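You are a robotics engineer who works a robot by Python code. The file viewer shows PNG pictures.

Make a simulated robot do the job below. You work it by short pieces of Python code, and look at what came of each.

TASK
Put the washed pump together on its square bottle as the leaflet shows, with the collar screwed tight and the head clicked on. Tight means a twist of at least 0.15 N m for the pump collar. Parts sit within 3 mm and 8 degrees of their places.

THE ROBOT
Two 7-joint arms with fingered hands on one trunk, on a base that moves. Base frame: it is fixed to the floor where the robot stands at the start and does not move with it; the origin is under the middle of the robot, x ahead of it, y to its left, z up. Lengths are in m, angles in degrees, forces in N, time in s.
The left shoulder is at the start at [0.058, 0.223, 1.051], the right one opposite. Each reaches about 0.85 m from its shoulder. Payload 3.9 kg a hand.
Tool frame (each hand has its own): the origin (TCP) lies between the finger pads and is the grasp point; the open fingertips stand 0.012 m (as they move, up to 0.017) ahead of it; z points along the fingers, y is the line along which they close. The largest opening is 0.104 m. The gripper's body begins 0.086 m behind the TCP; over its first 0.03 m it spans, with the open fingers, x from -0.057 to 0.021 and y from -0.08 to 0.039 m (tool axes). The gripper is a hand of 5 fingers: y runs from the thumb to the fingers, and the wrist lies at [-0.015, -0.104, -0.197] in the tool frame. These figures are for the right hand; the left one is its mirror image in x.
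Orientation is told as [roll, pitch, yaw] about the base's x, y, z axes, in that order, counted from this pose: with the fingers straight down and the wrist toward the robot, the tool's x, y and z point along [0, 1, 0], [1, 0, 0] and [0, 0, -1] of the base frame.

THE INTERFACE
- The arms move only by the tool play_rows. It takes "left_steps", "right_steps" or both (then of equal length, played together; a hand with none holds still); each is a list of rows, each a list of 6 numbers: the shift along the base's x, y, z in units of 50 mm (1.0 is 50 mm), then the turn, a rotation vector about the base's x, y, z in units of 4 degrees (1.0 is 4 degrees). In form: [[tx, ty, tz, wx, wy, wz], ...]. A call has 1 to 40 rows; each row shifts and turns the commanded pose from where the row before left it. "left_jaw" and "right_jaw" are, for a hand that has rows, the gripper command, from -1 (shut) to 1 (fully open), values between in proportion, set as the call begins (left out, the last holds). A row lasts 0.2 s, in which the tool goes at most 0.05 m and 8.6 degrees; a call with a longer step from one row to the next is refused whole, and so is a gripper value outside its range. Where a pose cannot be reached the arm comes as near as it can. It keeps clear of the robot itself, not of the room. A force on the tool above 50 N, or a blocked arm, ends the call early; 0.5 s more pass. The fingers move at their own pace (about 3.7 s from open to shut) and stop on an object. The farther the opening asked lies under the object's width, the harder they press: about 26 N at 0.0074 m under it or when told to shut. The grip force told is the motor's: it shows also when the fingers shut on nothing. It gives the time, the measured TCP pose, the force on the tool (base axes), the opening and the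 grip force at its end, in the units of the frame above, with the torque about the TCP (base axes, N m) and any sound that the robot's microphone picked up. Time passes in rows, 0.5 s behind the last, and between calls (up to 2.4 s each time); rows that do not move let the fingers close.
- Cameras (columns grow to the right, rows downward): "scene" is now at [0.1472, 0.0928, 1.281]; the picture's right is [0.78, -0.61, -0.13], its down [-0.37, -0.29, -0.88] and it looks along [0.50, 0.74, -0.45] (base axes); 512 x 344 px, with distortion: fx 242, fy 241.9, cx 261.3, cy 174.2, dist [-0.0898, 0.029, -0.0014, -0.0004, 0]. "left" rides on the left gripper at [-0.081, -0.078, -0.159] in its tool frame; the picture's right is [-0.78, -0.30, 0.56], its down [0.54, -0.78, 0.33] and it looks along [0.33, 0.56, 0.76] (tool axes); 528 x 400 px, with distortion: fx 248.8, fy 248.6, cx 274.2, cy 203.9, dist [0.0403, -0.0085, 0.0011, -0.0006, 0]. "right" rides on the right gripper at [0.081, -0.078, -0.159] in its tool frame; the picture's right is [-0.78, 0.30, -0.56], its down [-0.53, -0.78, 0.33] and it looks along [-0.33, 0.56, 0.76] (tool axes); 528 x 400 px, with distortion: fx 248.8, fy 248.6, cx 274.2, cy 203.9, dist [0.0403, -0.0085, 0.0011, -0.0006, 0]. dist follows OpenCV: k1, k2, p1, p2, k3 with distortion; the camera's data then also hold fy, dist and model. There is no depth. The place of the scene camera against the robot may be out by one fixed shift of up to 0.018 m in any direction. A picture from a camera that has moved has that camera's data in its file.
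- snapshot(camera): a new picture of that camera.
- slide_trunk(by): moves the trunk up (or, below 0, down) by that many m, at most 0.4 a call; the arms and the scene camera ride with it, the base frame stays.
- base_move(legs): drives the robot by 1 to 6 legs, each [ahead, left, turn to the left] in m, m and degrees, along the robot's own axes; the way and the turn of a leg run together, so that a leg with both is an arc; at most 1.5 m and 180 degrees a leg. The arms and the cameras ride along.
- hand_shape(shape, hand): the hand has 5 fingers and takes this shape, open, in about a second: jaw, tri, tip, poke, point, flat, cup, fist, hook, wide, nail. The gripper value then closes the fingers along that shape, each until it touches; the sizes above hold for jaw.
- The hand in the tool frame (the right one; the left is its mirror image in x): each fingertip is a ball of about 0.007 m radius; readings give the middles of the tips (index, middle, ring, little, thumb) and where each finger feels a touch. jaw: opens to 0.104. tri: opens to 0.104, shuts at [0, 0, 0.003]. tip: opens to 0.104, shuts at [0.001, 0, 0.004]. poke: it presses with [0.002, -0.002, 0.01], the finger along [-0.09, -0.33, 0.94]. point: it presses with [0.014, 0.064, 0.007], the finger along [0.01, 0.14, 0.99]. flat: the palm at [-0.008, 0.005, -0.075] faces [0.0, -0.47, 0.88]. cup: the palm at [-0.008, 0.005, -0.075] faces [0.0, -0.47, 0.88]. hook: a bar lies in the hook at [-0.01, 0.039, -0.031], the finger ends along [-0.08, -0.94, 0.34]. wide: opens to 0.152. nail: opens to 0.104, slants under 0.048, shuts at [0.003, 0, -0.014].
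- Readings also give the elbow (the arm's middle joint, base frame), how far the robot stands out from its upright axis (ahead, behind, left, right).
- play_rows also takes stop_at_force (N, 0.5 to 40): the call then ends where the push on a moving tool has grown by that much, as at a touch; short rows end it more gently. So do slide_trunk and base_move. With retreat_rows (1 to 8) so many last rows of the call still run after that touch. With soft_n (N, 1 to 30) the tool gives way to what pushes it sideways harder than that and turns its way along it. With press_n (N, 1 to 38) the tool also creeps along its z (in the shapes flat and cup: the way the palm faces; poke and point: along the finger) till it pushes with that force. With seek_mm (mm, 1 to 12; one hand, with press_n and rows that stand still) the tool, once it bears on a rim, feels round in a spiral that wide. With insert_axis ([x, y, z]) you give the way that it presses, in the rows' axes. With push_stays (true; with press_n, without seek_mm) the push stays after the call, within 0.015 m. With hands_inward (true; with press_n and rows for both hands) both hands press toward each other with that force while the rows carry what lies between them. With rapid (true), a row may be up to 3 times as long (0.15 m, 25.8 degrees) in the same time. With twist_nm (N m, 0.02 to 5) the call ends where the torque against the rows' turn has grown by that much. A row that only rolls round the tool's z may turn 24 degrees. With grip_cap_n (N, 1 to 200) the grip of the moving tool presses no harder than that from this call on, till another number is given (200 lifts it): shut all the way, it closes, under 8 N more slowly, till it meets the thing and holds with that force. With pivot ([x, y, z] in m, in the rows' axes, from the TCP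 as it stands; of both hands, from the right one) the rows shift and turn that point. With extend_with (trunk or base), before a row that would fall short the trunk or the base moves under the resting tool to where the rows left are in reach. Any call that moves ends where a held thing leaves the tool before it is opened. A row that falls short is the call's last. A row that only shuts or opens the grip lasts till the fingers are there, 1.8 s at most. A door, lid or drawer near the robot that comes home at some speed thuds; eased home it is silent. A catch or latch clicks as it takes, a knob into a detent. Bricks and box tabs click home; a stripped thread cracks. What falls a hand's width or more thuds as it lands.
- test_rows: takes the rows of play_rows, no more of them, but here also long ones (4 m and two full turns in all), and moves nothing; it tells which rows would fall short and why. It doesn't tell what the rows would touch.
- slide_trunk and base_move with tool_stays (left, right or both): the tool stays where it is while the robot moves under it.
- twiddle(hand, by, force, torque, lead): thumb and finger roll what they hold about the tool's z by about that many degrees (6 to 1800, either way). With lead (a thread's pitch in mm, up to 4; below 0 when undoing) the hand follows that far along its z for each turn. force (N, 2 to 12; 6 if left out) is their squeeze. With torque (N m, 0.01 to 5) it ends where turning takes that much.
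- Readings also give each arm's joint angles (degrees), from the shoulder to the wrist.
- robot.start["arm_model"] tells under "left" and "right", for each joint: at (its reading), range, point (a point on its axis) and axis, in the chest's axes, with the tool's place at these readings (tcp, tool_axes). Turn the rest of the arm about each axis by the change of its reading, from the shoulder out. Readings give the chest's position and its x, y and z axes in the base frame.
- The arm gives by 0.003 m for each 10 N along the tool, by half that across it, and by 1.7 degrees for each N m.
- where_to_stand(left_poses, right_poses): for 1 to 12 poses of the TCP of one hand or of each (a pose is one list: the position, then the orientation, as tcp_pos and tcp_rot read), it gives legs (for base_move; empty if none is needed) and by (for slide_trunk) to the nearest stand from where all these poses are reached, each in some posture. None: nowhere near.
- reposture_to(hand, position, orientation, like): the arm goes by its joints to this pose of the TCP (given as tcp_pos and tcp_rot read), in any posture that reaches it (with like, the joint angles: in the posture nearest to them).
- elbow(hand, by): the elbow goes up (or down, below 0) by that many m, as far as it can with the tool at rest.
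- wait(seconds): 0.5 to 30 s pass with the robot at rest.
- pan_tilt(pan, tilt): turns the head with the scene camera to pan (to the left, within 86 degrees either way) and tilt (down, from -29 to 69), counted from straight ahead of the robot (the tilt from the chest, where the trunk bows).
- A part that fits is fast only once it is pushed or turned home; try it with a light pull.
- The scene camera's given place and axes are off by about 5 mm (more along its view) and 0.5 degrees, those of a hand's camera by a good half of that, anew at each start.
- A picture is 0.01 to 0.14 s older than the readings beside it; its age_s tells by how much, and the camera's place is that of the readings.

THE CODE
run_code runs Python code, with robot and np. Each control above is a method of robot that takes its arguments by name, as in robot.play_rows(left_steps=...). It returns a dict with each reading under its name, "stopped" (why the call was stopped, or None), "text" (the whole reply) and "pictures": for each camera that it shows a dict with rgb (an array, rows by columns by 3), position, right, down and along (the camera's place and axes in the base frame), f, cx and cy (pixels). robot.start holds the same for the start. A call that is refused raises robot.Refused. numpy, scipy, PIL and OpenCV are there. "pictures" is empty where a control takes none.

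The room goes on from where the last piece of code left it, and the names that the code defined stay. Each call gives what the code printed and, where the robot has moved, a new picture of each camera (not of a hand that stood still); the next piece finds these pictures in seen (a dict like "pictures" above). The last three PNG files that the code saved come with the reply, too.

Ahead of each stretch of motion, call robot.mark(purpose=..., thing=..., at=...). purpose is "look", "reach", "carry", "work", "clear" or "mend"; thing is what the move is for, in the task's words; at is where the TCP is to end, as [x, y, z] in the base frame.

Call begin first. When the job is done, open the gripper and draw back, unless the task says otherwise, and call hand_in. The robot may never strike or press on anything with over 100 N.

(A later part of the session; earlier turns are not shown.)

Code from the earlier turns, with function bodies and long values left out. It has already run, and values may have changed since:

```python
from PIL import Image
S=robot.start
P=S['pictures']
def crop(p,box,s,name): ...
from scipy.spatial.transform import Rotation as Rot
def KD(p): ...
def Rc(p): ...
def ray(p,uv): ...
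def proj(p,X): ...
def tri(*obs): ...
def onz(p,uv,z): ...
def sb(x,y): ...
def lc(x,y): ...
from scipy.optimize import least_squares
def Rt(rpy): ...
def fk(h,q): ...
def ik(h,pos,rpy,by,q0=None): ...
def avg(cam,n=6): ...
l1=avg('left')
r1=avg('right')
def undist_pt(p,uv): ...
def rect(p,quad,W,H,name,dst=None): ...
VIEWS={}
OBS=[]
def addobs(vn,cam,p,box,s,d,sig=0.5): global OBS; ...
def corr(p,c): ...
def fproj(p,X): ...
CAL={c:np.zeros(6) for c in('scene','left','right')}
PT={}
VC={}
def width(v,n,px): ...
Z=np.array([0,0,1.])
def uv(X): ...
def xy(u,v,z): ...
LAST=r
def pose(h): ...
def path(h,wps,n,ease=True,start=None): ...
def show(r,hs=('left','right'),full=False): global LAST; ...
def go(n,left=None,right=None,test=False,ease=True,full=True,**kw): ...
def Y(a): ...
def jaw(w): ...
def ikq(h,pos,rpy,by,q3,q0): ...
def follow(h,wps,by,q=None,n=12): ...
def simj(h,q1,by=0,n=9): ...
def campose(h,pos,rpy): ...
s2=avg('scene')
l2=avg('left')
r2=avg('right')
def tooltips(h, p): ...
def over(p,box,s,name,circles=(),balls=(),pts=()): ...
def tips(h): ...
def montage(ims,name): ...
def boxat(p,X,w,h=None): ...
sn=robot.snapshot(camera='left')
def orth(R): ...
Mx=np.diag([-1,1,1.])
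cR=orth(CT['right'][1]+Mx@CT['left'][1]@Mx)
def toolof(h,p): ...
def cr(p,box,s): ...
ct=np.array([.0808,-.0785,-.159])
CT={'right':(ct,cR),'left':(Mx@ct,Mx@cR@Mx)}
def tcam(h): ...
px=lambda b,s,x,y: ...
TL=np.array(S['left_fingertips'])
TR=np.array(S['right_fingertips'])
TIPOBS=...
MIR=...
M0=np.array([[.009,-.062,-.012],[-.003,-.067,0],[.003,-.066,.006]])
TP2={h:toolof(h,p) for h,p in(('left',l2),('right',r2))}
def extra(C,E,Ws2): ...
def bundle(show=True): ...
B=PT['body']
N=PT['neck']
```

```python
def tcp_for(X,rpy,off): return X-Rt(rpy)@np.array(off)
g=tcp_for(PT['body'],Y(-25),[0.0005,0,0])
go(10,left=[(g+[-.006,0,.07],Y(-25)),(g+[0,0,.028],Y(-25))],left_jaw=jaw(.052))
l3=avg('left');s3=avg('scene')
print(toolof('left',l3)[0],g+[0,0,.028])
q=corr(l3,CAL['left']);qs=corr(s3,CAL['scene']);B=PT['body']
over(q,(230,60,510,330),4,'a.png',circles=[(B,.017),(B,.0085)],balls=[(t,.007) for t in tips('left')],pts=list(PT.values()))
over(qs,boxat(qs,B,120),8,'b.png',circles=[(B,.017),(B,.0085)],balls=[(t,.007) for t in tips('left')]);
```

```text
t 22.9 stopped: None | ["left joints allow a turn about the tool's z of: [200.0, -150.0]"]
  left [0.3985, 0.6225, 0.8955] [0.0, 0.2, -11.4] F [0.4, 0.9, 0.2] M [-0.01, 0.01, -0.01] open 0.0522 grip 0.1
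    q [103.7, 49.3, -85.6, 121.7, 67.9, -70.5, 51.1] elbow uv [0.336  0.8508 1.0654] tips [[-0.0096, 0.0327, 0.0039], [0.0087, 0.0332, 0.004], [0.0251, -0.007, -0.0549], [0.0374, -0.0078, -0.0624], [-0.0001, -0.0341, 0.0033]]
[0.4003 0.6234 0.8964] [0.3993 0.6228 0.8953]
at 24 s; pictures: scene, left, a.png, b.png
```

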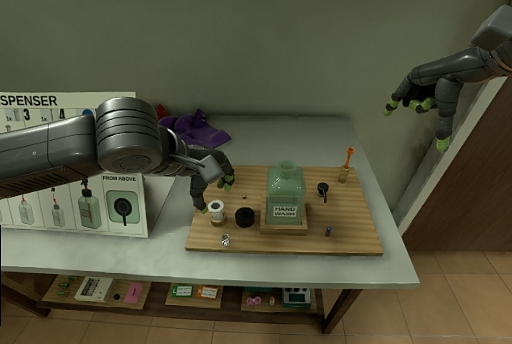

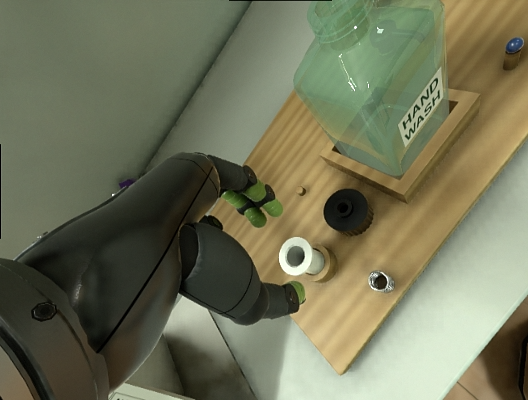

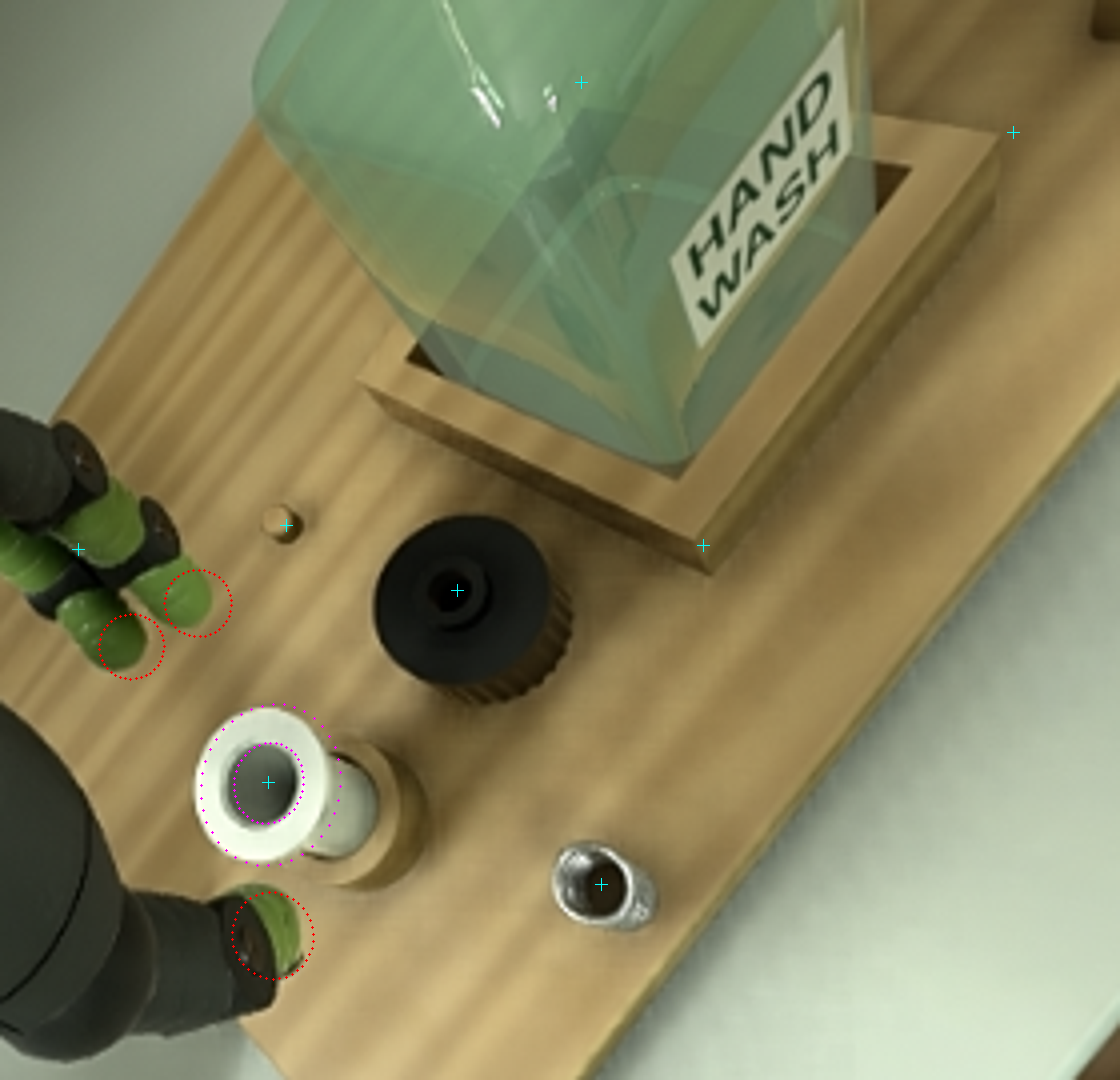

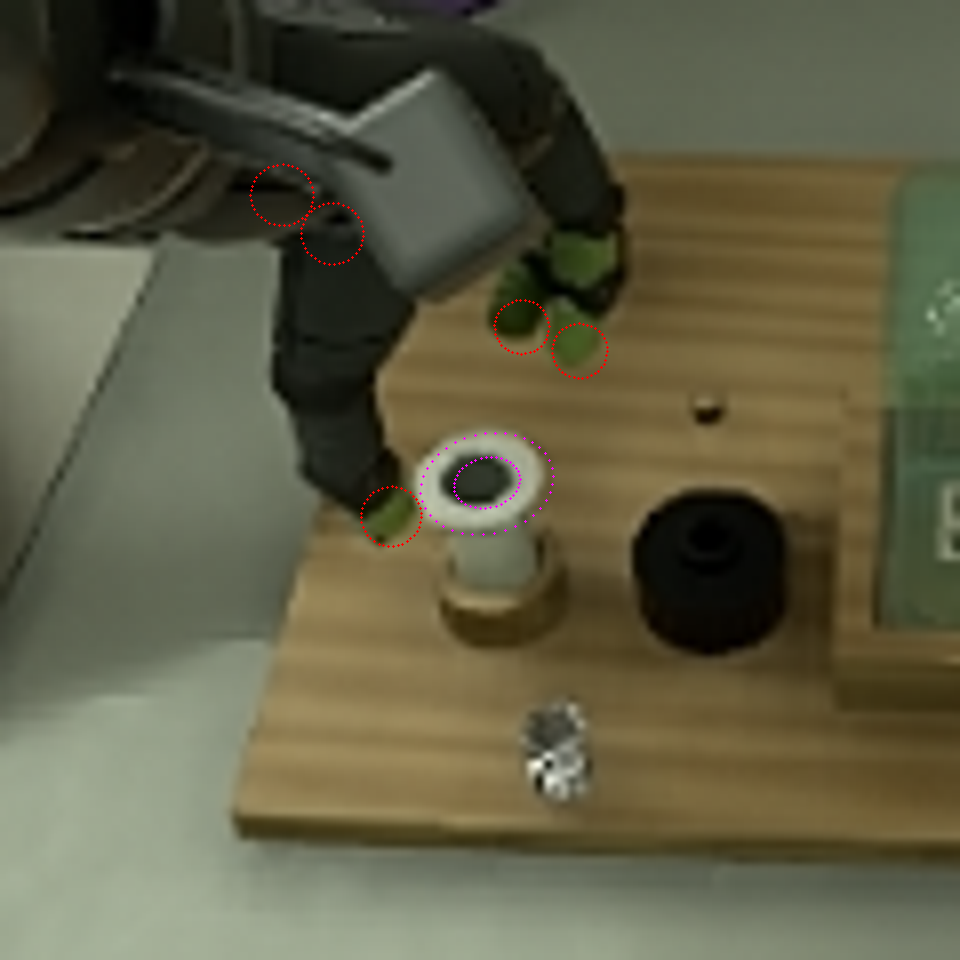

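```python
def fuse(h,p):
    # average the two independent noisy readings of the hand's pose
    t,R=toolof(h,p);t2,e=pose(h);R=orth(R+Rt(e));c=(p['position']+t2+R@CT[h][0])/2
    q=dict(p);q['position']=c;q['right'],q['down'],q['along']=(R@CT[h][1]).T;return q
l3f=fuse('left',l3)
addobs('l3','left',l3f,(230,60),4,dict(collar=(449,591),body=(261,785),nfr=(1000,134),nfl=(699,543),peg=(278,521),spring=(590,882),ball=(1139,-58),bfl=(440,1260)),0.4)
bundle(['body','collar','spring','neck','ball','bfl'])
def truetool(h,q):
    c=corr(tcam(h),CAL[h]);R=orth(Rc(q))@Rc(c).T;return q['position']-R@c['position'],R
t,R=truetool('left',VC['l3']);print(t,(PT['body']-t)@R)
crop(l3,(480,20,528,80),10,'a.png')
```

```text
scene [-8.4 13.1 -9.5  4.5 -6.8  1.1] +- [2.1 2.2 2.1 3.5 3.3 2.6]
left [ 1.2  1.6  1.2 -2.6  0.   4. ] +- [0.9 0.9 1.4 2.8 2.6 1.8]
right [-1.7 -1.6  1.7 -0.3  6.5 -3.3] +- [0.9 0.9 1.4 2.6 2.8 2.1]
bias [-0.0002  0.0005 -0.0004]
ball [0.4241 0.3905 0.8382] [1.2 0.7 1.6] {'s0': 0.2, 'l0': 0.9, 's1': 0.4, 's2': 0.4, 'l2': 0.3, 'r2': 0.4, 'l3': 0.2}
bfl [0.3168 0.6639 0.8151] [1.3 0.9 1.7] {'s0': 0.3, 'l0': 0.7, 's1': 0.1, 'r1': 0.6, 's2': 0.4, 'l2': 0.3, 'l3': 0.3}
body [0.3983 0.6237 0.8668] [1.5 0.8 2.2] {'s0': 0.4, 'l0': 2.1, 's1': 0.3, 'r1': 0.1, 's2': 0.2, 'l2': 0.1, 'l3': 0.4}
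collar [0.4149 0.5683 0.8429] [1.5 0.7 2.2] {'s0': 0.2, 'l0': 0.6, 's1': 0.4, 'r1': 0.3, 's2': 0.1, 'l2': 0.5, 'l3': 0.1}
neck [0.4453 0.4905 0.9663] [1.2 0.6 1.3] {'s0': 0.7, 'l0': 0.8, 's1': 0.1, 'r1': 0.4, 's2': 0.1, 'l2': 0.4, 'r2': 0.4}
spring [0.3497 0.5865 0.8405] [1.3 0.7 2.6] {'l0': 0.5, 's1': 0.2, 'r1': 0.3, 'l2': 0.2, 'l3': 0.3}
[0.3991 0.6228 0.8953] [ 0.0007 -0.0009  0.0285]
at 24 s; pictures: a.png
```

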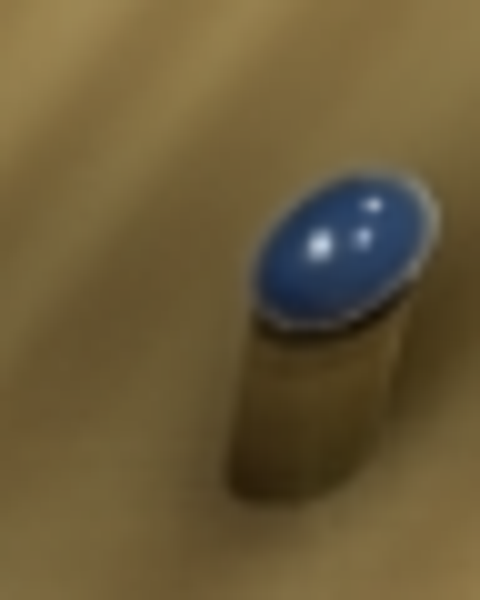

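```python
def rel(h,n,*ds,drot=(0,0,0),**kw):
    p,e=pose(h);k=len(ds)
    return go(n,**{h:[(p+np.array(d),e+np.array(drot)*(i+1)/k) for i,d in enumerate(ds)]},**kw)
def hold(h,n=2,**kw): return show(robot.play_rows(**{h+'_steps':[[0]*6]*n},**kw),[h],True)
rel('left',6,R@[.001,-.0014,.0273])
hold('left',4,left_jaw=-1,grip_cap_n=8)
l4=avg('left',4);s4=avg('scene',4)
def tv(h,p):
    q=corr(tcam(h),CAL[h]);q['rgb']=p['rgb'];return q
q=tv('left',l4);c=np.array([-.0003,.0005,.0012])
montage([over(q,boxat(q,c,100),7,None,circles=[(c,.0168),(c,.0087)]),cr(s4,(180,175,250,245),10)],'a.png')
```

```text
t 27.4 stopped: None | ["left joints allow a turn about the tool's z of: [210.0, -130.0]"]
  left [0.3967, 0.6245, 0.8671] [0.0, 0.2, -11.3] F [0.4, -0.4, 0.2] M [-0.02, 0.01, 0.0] open 0.0522 grip 0.0
    q [100.1, 49.9, -87.1, 122.5, 63.4, -68.3, 52.1] elbow uv [0.3319 0.8516 1.051 ] tips [[-0.0096, 0.0327, 0.0039], [0.0087, 0.0332, 0.004], [0.0251, -0.007, -0.0549], [0.0374, -0.0078, -0.0624], [-0.0001, -0.0341, 0.0033]]
t 30.0 stopped: None | ['left_mean force: [0.36, 0.12, 0.22]', 'left_touch: [[-0.0053, 0.0099, 0.0007], [0.0069, 0.0108, 0.0029], -, -, [-0.0012, -0.0137, -0.0052]]', 'right_mean force: [0.02, -0.02, 0.06]', "left joints allow a turn about the tool's z of: [210.0, -130.0]"]
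  left [0.3979, 0.6243, 0.8677] [0.0, 0.0, -11.3] F [1.9, -0.5, -0.5] M [0.01, -0.06, 0.03] open 0.0173 grip 8.3
    q [100.1, 49.9, -87.1, 122.5, 63.3, -68.3, 52.2] elbow uv [0.3319 0.8516 1.051 ] tips [[-0.0083, 0.0116, 0.0036], [0.0098, 0.0152, 0.0038], [0.0236, -0.0056, -0.0636], [0.0361, -0.0072, -0.0697], [0.0002, -0.0167, 0.0024]]
at 31 s; pictures: scene, left, a.png
```

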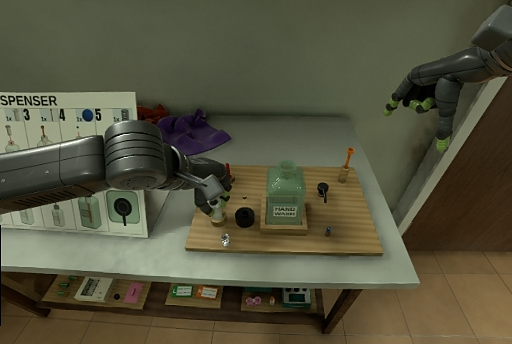

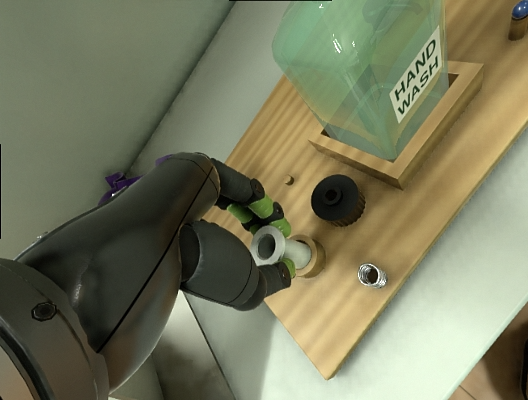

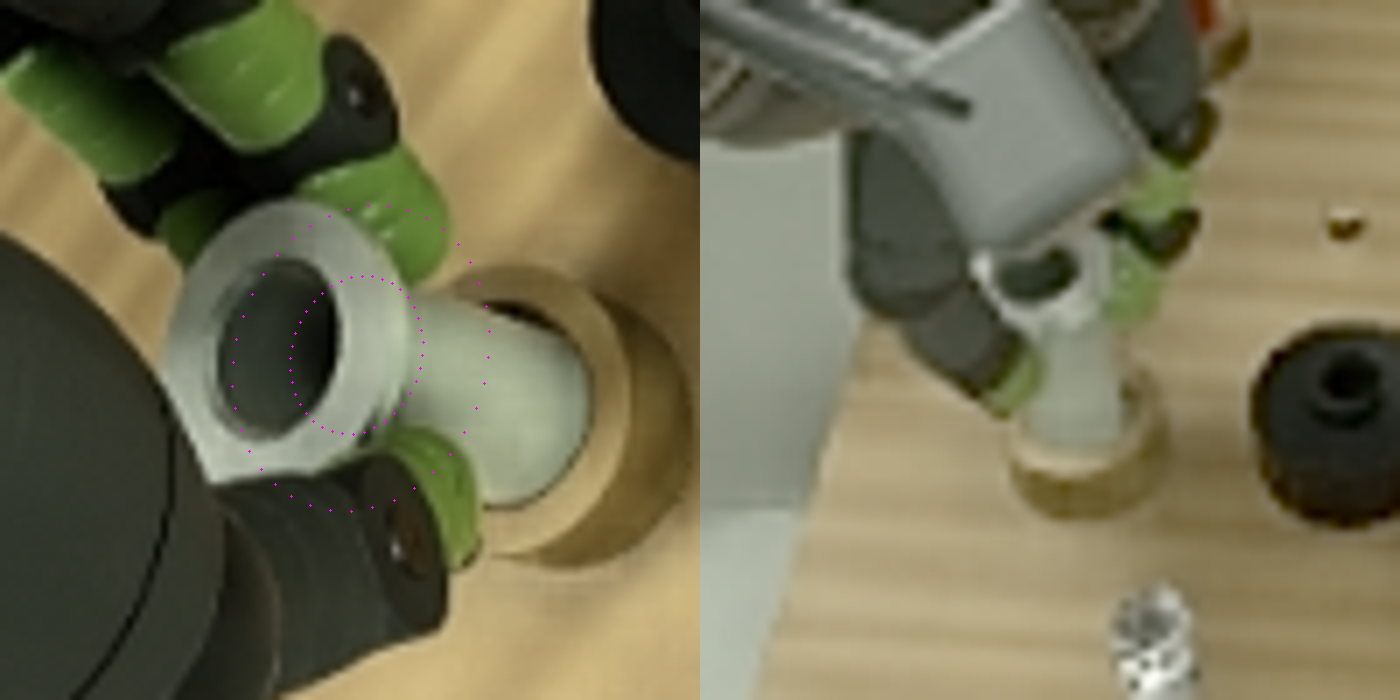

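```python
N=PT['neck'];p,e=pose('left')
tg=tcp_for(N+[0,0,.016],Y(-25),[.002,0,.040])
robot.mark(purpose="carry",thing="pump body",at=(tg-[0,0,.04]).tolist())
go(17,left=[(p+[0,0,.03],Y(-25)),(p+[0.003,-.012,.11],Y(-25)),((p+tg)/2*[1,1,0]+[0,0,tg[2]],Y(-25)),(tg,Y(-25))])
robot.wait(seconds=.5)
def look(n=4,cams=('left','right','scene')):
    o={}
    for c in cams:
        p=avg(c,n);o[c+'_raw']=p if c=='scene' else fuse(c,p);o[c]=corr(o[c+'_raw'],CAL[c])
    return o
K5=look();t,R=truetool('left',K5['left'])
c=t+R@[.003,0,-.011];b=t+R@[.002,0,.040]
cs=[(c,.0168),(c,.0087),(b,.011),(N,.012),(N,.017)]
over(K5['left'],boxat(K5['left'],t+R@[0,0,.025],130,100),9,'a.png',circles=cs)
over(K5['right'],(0,0,100,110),9,'b.png',circles=cs)
over(K5['scene'],boxat(K5['scene'],t+R@[0,0,.025],80),10,'c.png',circles=cs);
```

```text
t 34.7 stopped: None | ['left_touch: [[-0.0048, 0.0097, 0.0013], [0.0069, 0.012, 0.0026], -, -, [-0.0004, -0.0127, -0.0017]]', "left joints allow a turn about the tool's z of: [130.0, -110.0]"]
  left [0.4452, 0.4886, 1.0207] [0.1, -0.2, -11.4] F [0.1, -0.1, -0.2] M [-0.01, -0.01, -0.03] open 0.0179 grip 8.2
    q [116.8, 22.0, -80.0, 101.9, 78.1, -81.8, 56.9] elbow uv [0.4052 0.719  1.1477] tips [[-0.0079, 0.0118, 0.0029], [0.0086, 0.0157, 0.002], [0.0241, -0.0035, -0.0649], [0.0373, -0.0067, -0.0705], [0.0002, -0.0167, 0.0024]]
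at 36 s; pictures: scene, left, a.png, b.png, c.png
```

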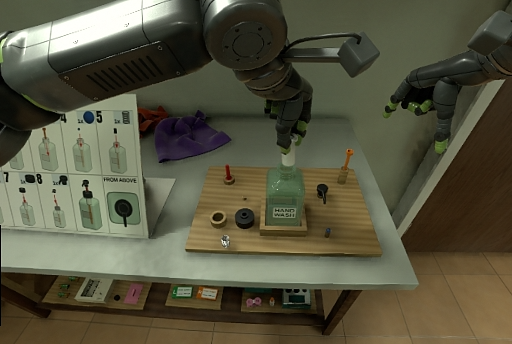

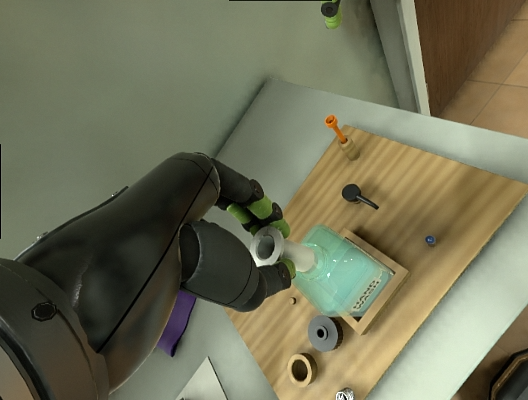

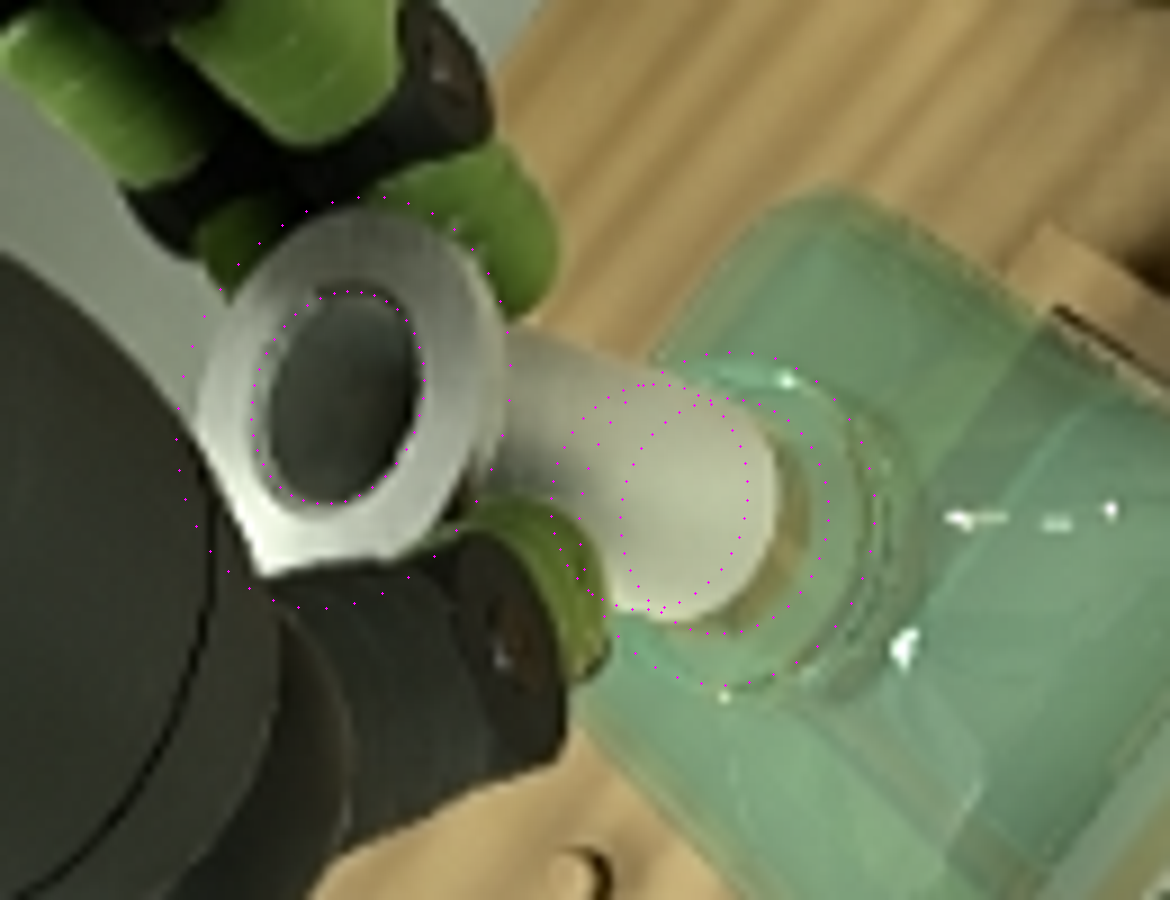

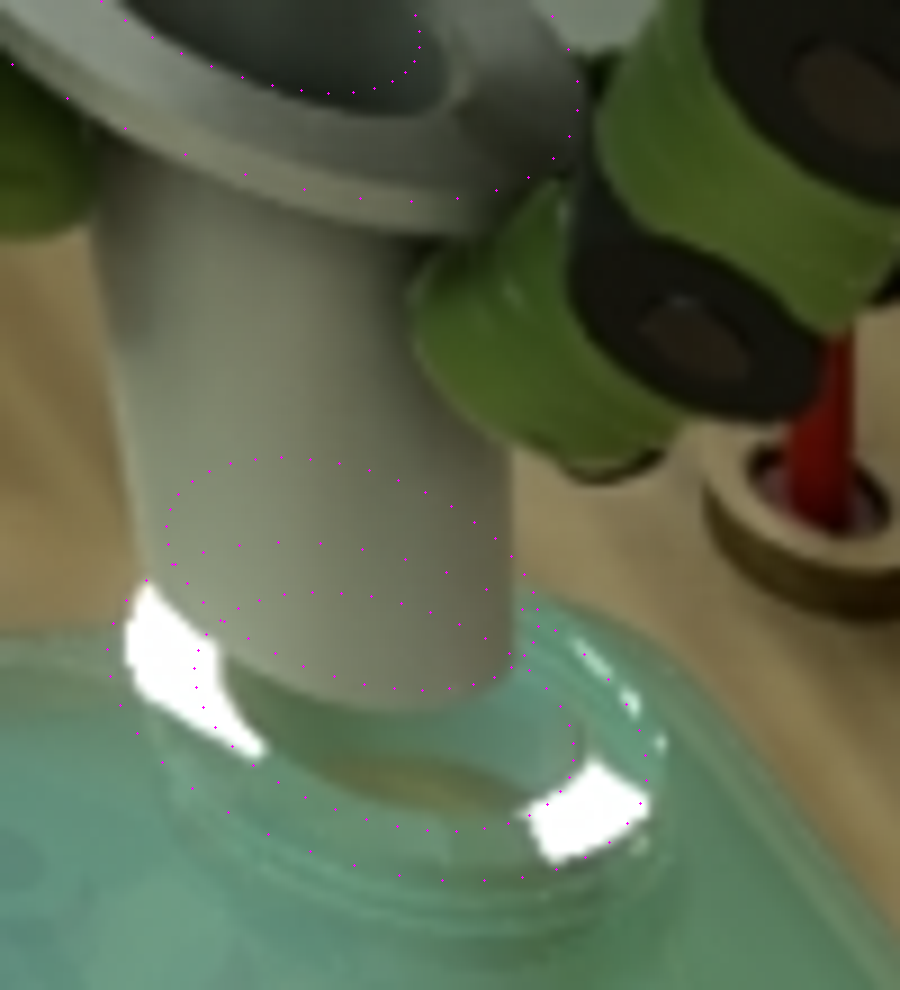

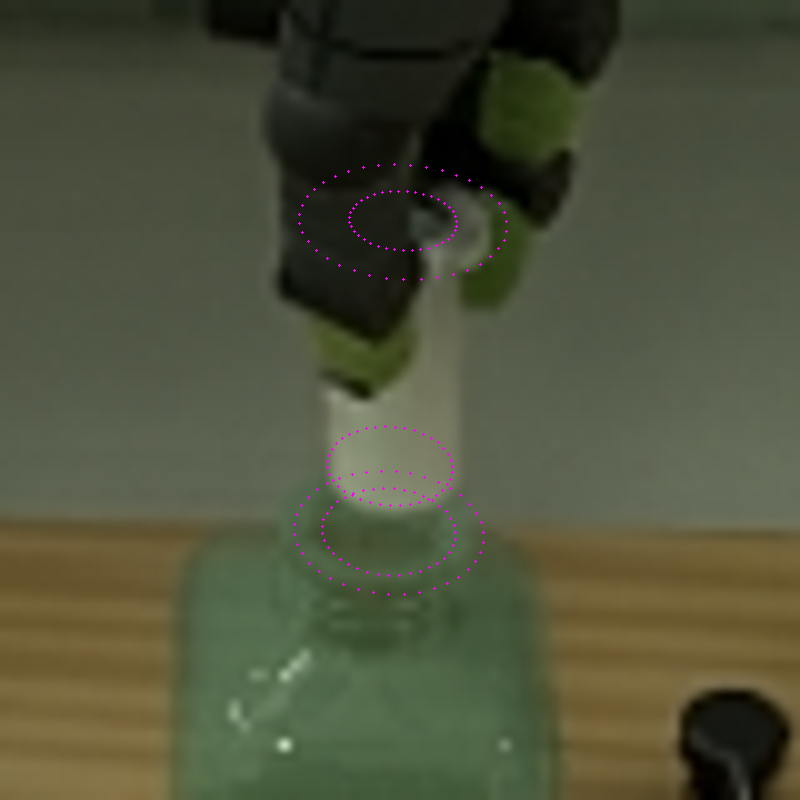

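```python
def rays(q,box,s,ptl): return q['position'],np.array([ray(q,px(box,s,*p))[1] for p in ptl])
def cres(rs,c,rad,n=Z):
    o,d=rs;X=o+d*(((c-o)@n)/(d@n))[:,None];return np.linalg.norm(X-c,axis=1)-rad
def sres(rs,c,rad,n):
    o,d=rs;m=np.cross(d,n);m/=np.linalg.norm(m,axis=1)[:,None];return abs(m@(c-o))-rad
bl=boxat(K5['left'],t+R@[0,0,.025],130,100);bs=boxat(K5['scene'],t+R@[0,0,.025],80)
Lr=lambda p:rays(K5['left'],bl,9,p);Rr=lambda p:rays(K5['right'],(0,0),9,p)
def shift(q,d): q=dict(q);q['position']=q['position']+d;return q
for cam,f_,ni,no in(('left',Lr,[(790,452),(808,510),(790,580),(750,620),(710,631)],[(735,358),(840,425),(862,510),(830,625),(780,675),(722,695)]),('right',Rr,[(217,680),(232,715),(265,748),(530,808),(570,790),(590,762)],[(125,630),(130,670),(550,864),(610,845),(650,805),(640,705)])):
    a,b_=f_(ni),f_(no)
    rr=least_squares(lambda x:np.r_[cres(a,N+[x[0],x[1],0],x[2]),cres(b_,N+[x[0],x[1],0],x[3]),(x[2]-.012),x[3]-.017]*1000,[0,0,.012,.017]);print(cam,rr.x,np.abs(rr.fun).max())
    K5[cam]=shift(K5[cam],-np.r_[rr.x[:2],0])
bo=[Lr([(740,410),(768,445),(779,500),(765,560),(730,603),(690,620),(650,620)]),Rr([(160,595),(215,648),(300,692),(400,712),(470,702),(510,665)])]
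si=[Lr([(530,325),(640,362),(700,385)]),Rr([(95,260),(120,420),(140,545),(512,470),(514,620)])]
to=[Lr([(350,293),(420,385),(400,455),(330,506),(265,410),(290,330)]),Rr([(125,15),(200,65),(290,103),(380,117),(440,90),(445,50)])]
sc=rays(K5['scene'],bs,10,[(328,475),(350,503),(393,514),(435,503),(459,472)])
def f(x):
    b_,c_=x[:3],x[3:6];n=(c_-b_)/np.linalg.norm(c_-b_)
    return np.concatenate([cres(r_,b_,x[6],n) for r_ in bo]+[sres(r_,b_,x[6],n) for r_ in si]+[cres(r_,c_,x[7],n) for r_ in to]+[.3*cres(sc,b_,x[6],n)])*1000
rr=least_squares(f,np.r_[b,c,.011,.0087]);x=rr.x;print('bottom-N',x[:3]-N,'top-N',x[3:6]-N,x[6:],np.abs(rr.fun).max());print('tool',(x[:3]-t)@R,(x[3:6]-t)@R)
```

```text
left [0.0006 0.0016 0.0114 0.0173] 0.5559432293114046
right [0.0013 0.001  0.0119 0.017 ] 0.3837034623890463
bottom-N [-0.0037 -0.0032  0.0154] top-N [-0.0003  0.0001  0.0649] [0.0111 0.0087] 0.9011467096684742
tool [-0.0025 -0.0027  0.0398] [ 0.0016  0.0002 -0.0097]
at 36 s; pictures: none, as the robot has not moved
```

```python
def align(h,n,pt,axis,d,frac=1,**kw):
    # turn the hand so that 'axis' becomes vertical about the point pt, and shift that point by d
    axis=np.array(axis)/np.linalg.norm(axis);w=Rot.from_rotvec(np.cross(axis,Z)*frac);p,e=pose(h)
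    e1=(w*Rot.from_euler('xyz',e,degrees=True)).as_euler('xyz',degrees=True)
    return go(n,**{h:[(pt+w.apply(p-pt)+np.array(d),e1)]},**kw)
align('left',6,x[:3],x[3:6]-x[:3],[.0036,.0031,-.0115],frac=.9)
BT=((x[:3]+[.0008,.0014,0]-t)@R,(x[3:6]+[.0008,.0014,0]-t)@R)
N=N+[.001,.0013,0]
def views(K,c,cs,w=110,s=9,names=('a.png','b.png','c.png'),**kw):
    bx={}
    for cam,nm in zip(('left','right','scene'),names):
        if cam not in K: continue
        ww=w if cam!='scene' else int(w*.7)//2*2
        b=np.array(boxat(K[cam],c,ww));b[[0,2]]-=min(b[0],0);b[[1,3]]-=min(b[1],0);bx[cam]=tuple(int(i) for i in b)
        over(K[cam],bx[cam],s,nm,circles=cs,**kw)
    return bx
K6=look();t,R=truetool('left',K6['left']);b=t+R@BT[0];c=t+R@BT[1];print(b-N,c-N)
bx=views(K6,N+[0,0,.02],[(c,.0087),(b,.011),(N,.012),(N,.017)])
```

```text
t 40.2 stopped: None | ['left_touch: [[-0.0061, 0.0095, 0.0003], [0.007, 0.0109, 0.0023], -, -, [0.0002, -0.0133, -0.0022]]', "left joints allow a turn about the tool's z of: [140.0, -120.0]"]
  left [0.4466, 0.4893, 1.0093] [4.1, -3.2, -11.6] F [0.4, 0.0, -0.2] M [-0.04, 0.0, 0.01] open 0.0182 grip 5.9
    q [116.9, 21.6, -82.1, 105.2, 72.9, -82.0, 59.2] elbow uv [0.4058 0.7178 1.1474] tips [[-0.0079, 0.0118, 0.0029], [0.0095, 0.015, 0.0037], [0.0241, -0.0035, -0.0649], [0.0373, -0.0067, -0.0705], [0.0002, -0.0167, 0.0024]]
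[ 0.001  -0.0002  0.0032] [0.0013 0.0003 0.0529]
at 41 s; pictures: scene, left, a.png, b.png, c.png
```

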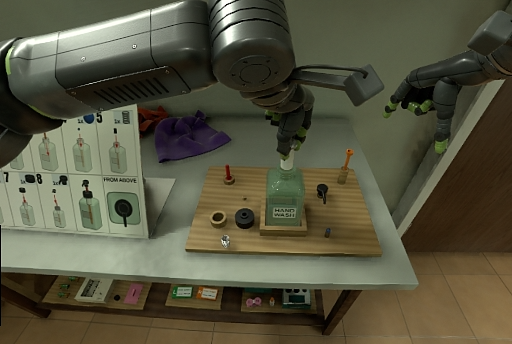

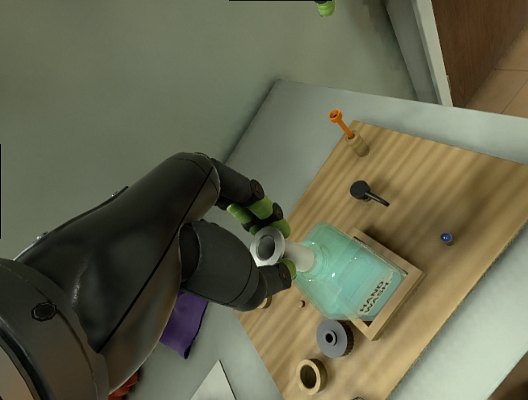

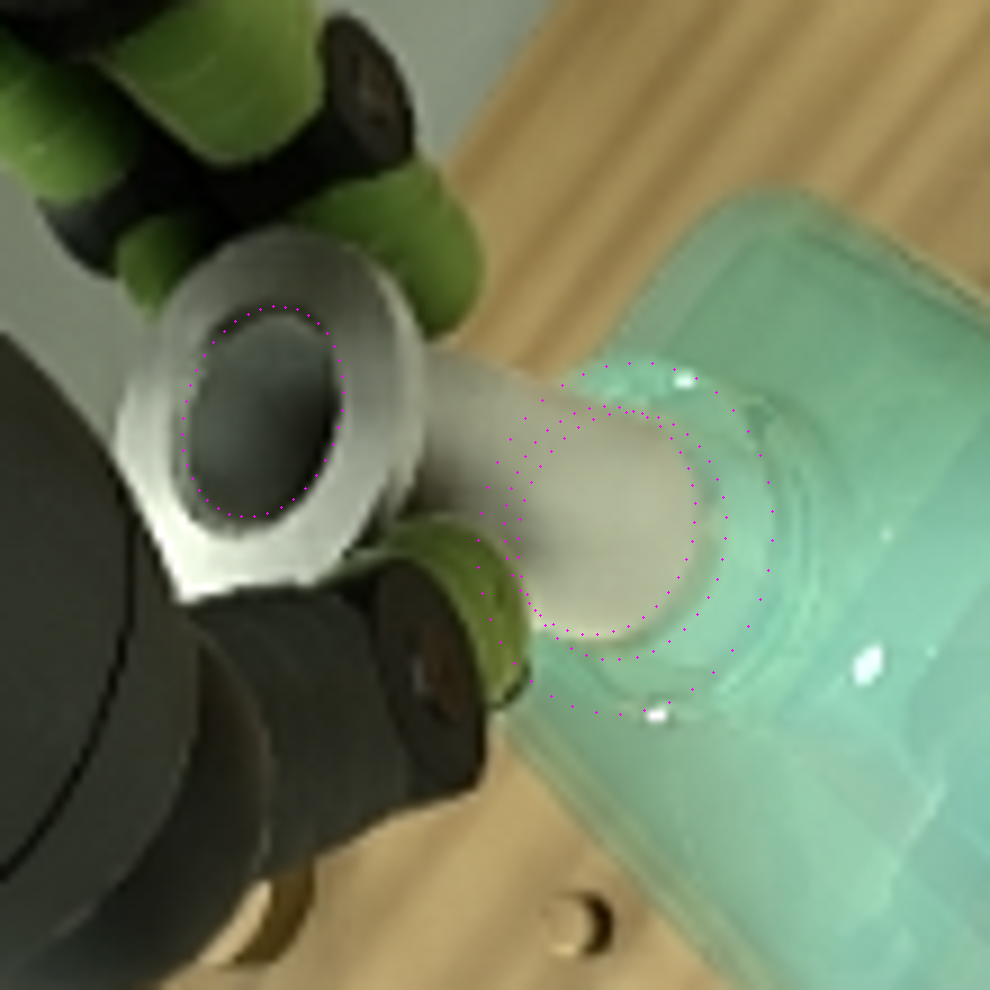

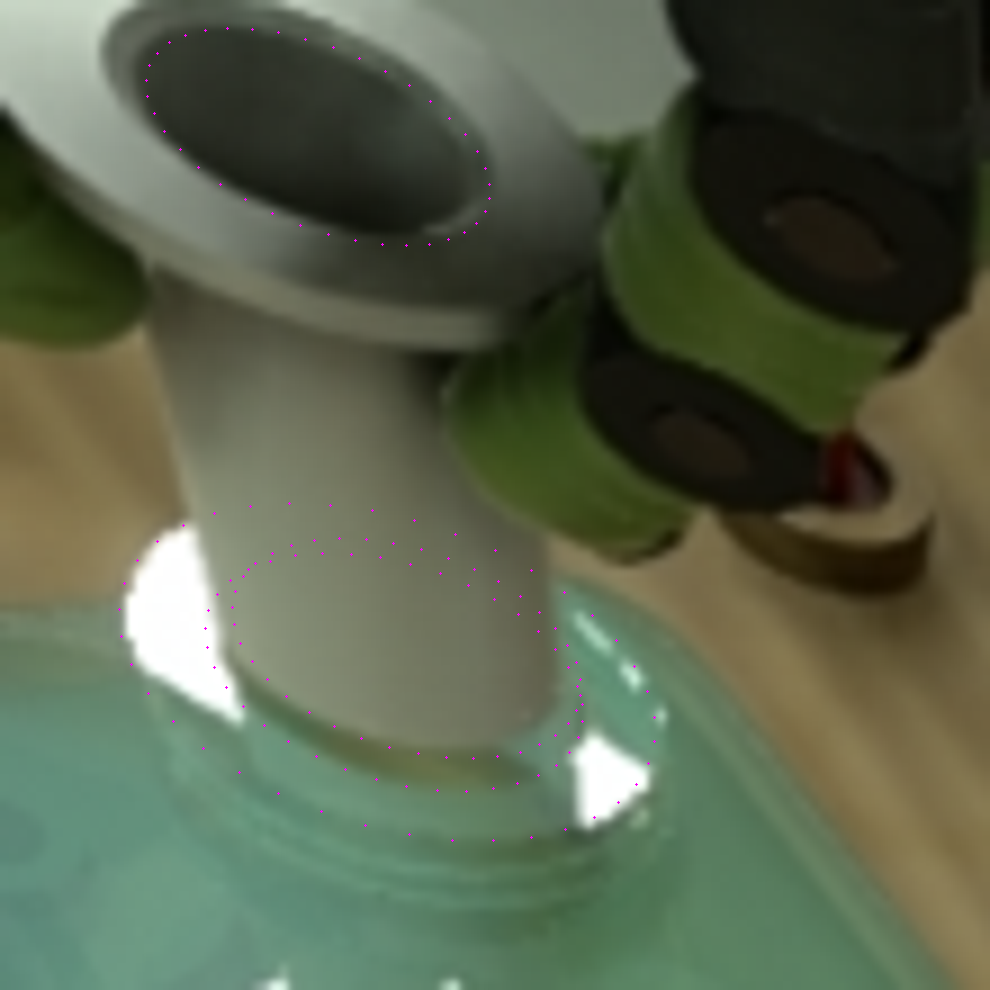

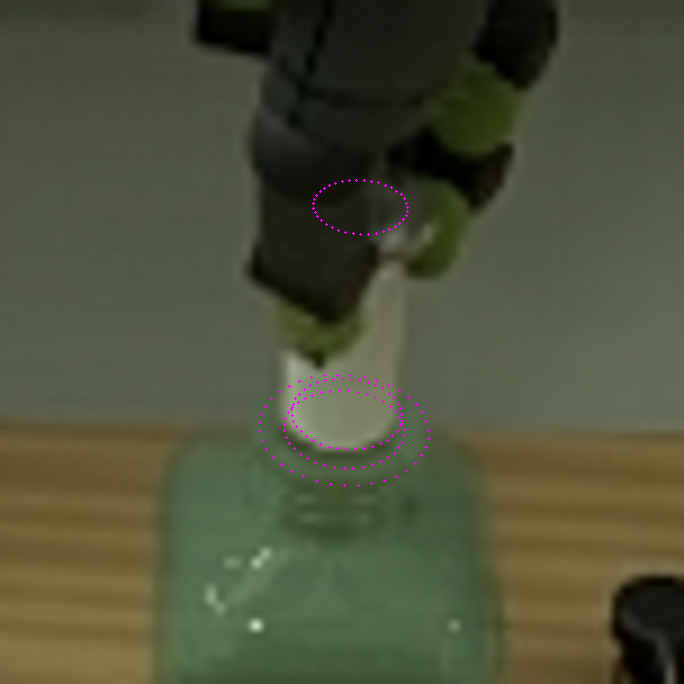

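```python
rel('left',10,[0,0,-.029],stop_at_force=3,ease=False)
K7=look(3);t,R=truetool('left',K7['left']);b=t+R@BT[0];c=t+R@BT[1];print(b-N,c-N)
bx=views(K7,N+[0,0,.02],[(c,.0087),(N,.017)],s=7,names=('a.png','b.png'))
```

```text
t 45.6 stopped: None | ['left_touch: [[-0.0064, 0.0094, 0.0004], [0.0072, 0.0106, 0.0009], -, -, [-0.0001, -0.0134, -0.0019]]', "left joints allow a turn about the tool's z of: [150.0, -130.0]"]
  left [0.4474, 0.4908, 0.9822] [4.1, -3.2, -11.7] F [0.1, -1.3, 0.3] M [0.02, -0.01, 0.03] open 0.0177 grip 6.3
    q [115.5, 22.4, -84.9, 107.4, 70.4, -79.6, 61.4] elbow uv [0.4046 0.7193 1.133 ] tips [[-0.0079, 0.0118, 0.0029], [0.0093, 0.0139, 0.002], [0.0241, -0.0035, -0.0649], [0.0373, -0.0067, -0.0705], [0.0001, -0.0169, 0.0035]]
[ 0.001   0.0006 -0.0241] [0.0013 0.0011 0.0256]
at 46 s; pictures: scene, left, a.png, b.png
```

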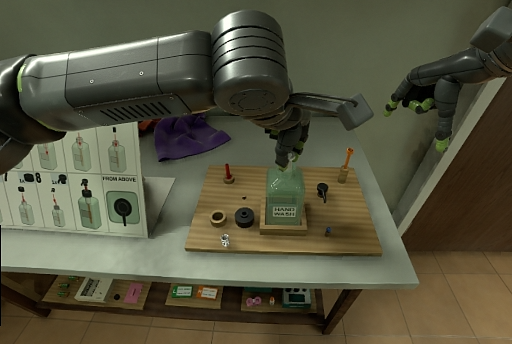

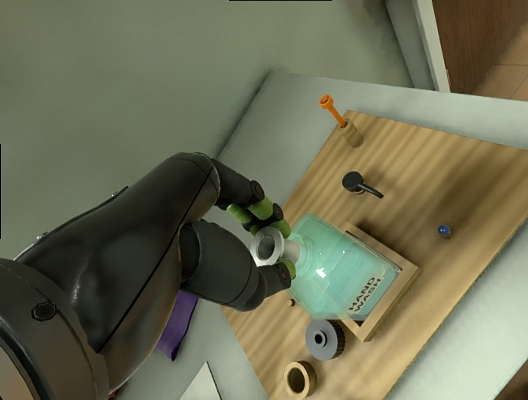

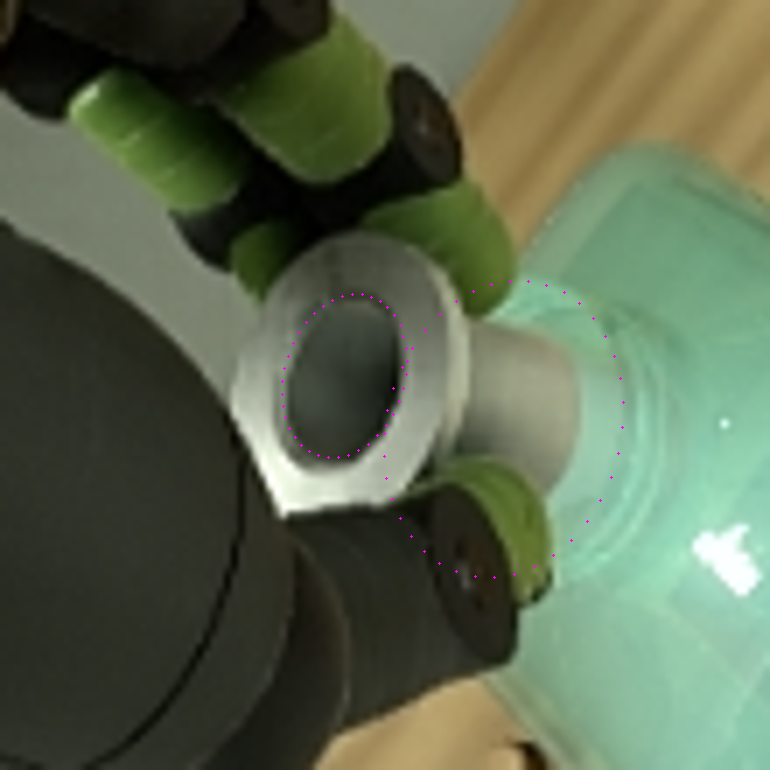

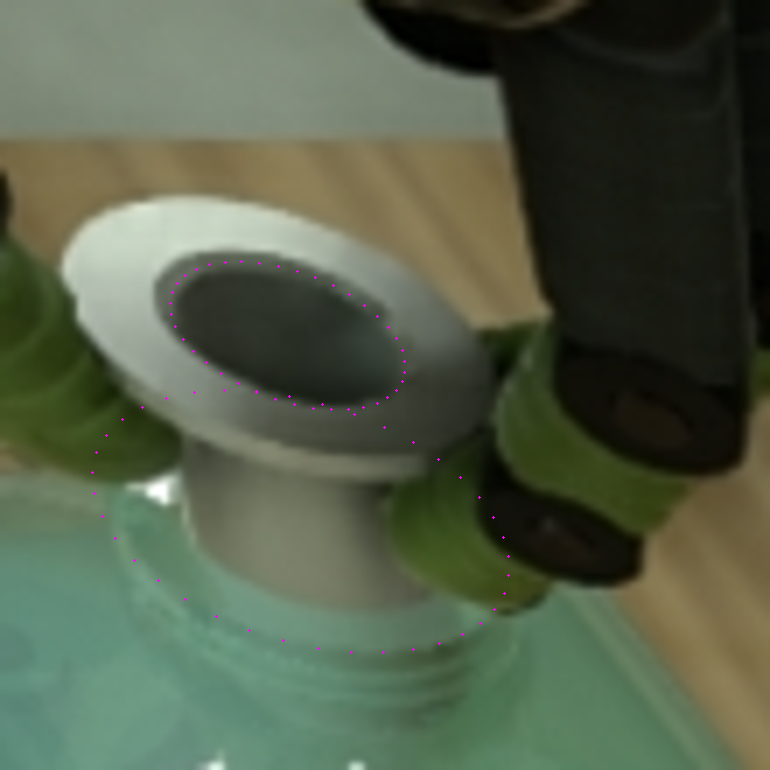

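```python
OBSL=xy(.515,.565,1.0)
robot.mark(purpose="clear",thing="pump body",at=OBSL.tolist())
rel('left',6,[0,0,-.002],left_jaw=jaw(.046),ease=False,full=False)
p,e=pose('left');T=PT['tube']
robot.mark(purpose="reach",thing="dip tube",at=T.tolist())
go(13,left=[(p+[0,0,.025],Y(-25)),(xy(.54,.45,1.015),Y(-25)),(OBSL,Y(-25))],right=[(T+[-.01,-.01,.07],Y(18)),(T+[0,0,.028],Y(15))],right_jaw=jaw(.034),left_jaw=jaw(.046))
K8=look(5)
over(K8['right'],boxat(K8['right'],T-[0,0,.02],120),8,'a.png',circles=[(T,.008),(T-[0,0,.009],.008),(PT['tubeh'],.01)])
over(K8['left'],boxat(K8['left'],N,100),8,'b.png',circles=[(N+[0,0,.003],.0095),(N+[0,0,.002],.0168)])
over(K8['scene'],(240,100,400,240),7,'c.png',circles=[(N+[0,0,.003],.0095),(T,.008)]);print(boxat(K8['right'],T-[0,0,.02],120),boxat(K8['left'],N,100))
```

```text
t 48.9 stopped: None | ["left joints allow a turn about the tool's z of: [150.0, -130.0]"]
  left [0.4457, 0.491, 0.9794] [4.1, -3.2, -11.6] F [0.5, -0.1, 1.3] M [0.01, 0.02, -0.04] open 0.0461 grip 0.1
t 52.6 stopped: None | ["left joints allow a turn about the tool's z of: [190.0, -160.0]", "right joints allow a turn about the tool's z of: [130.0, -20.0]"]
  left [0.3661, 0.6703, 1.0004] [-0.1, 0.4, -11.0] F [0.1, 0.5, -0.1] M [-0.01, 0.0, -0.01] open 0.0461 grip 0.0
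    q [113.5, 57.0, -76.8, 120.1, 85.8, -79.3, 40.7] elbow uv [0.2978 0.8789 1.1035] tips [[-0.0087, 0.0293, 0.0036], [0.0089, 0.0302, 0.0047], [0.0246, -0.0074, -0.0547], [0.0369, -0.0083, -0.0615], [0.0001, -0.0315, 0.0029]]
  right [0.6012, 0.3716, 0.9411] [0.1, 0.1, 28.8] F [-0.1, 0.5, 0.4] M [-0.02, -0.03, 0.01] open 0.0339 grip 0.1
    q [104.7, 41.8, -81.6, 90.7, -107.1, 71.3, -144.0] elbow uv [ 0.3633 -0.0374  1.0785] tips [[0.0004, 0.0244, 0.0033], [-0.0092, -0.0035, -0.0468], [-0.0253, -0.0073, -0.055], [-0.0367, -0.0073, -0.0614], [-0.0007, -0.024, 0.0028]]
(183, 206, 303, 326) (349, 8, 449, 108)
at 53 s; pictures: scene, right, left, a.png, b.png, c.png
```

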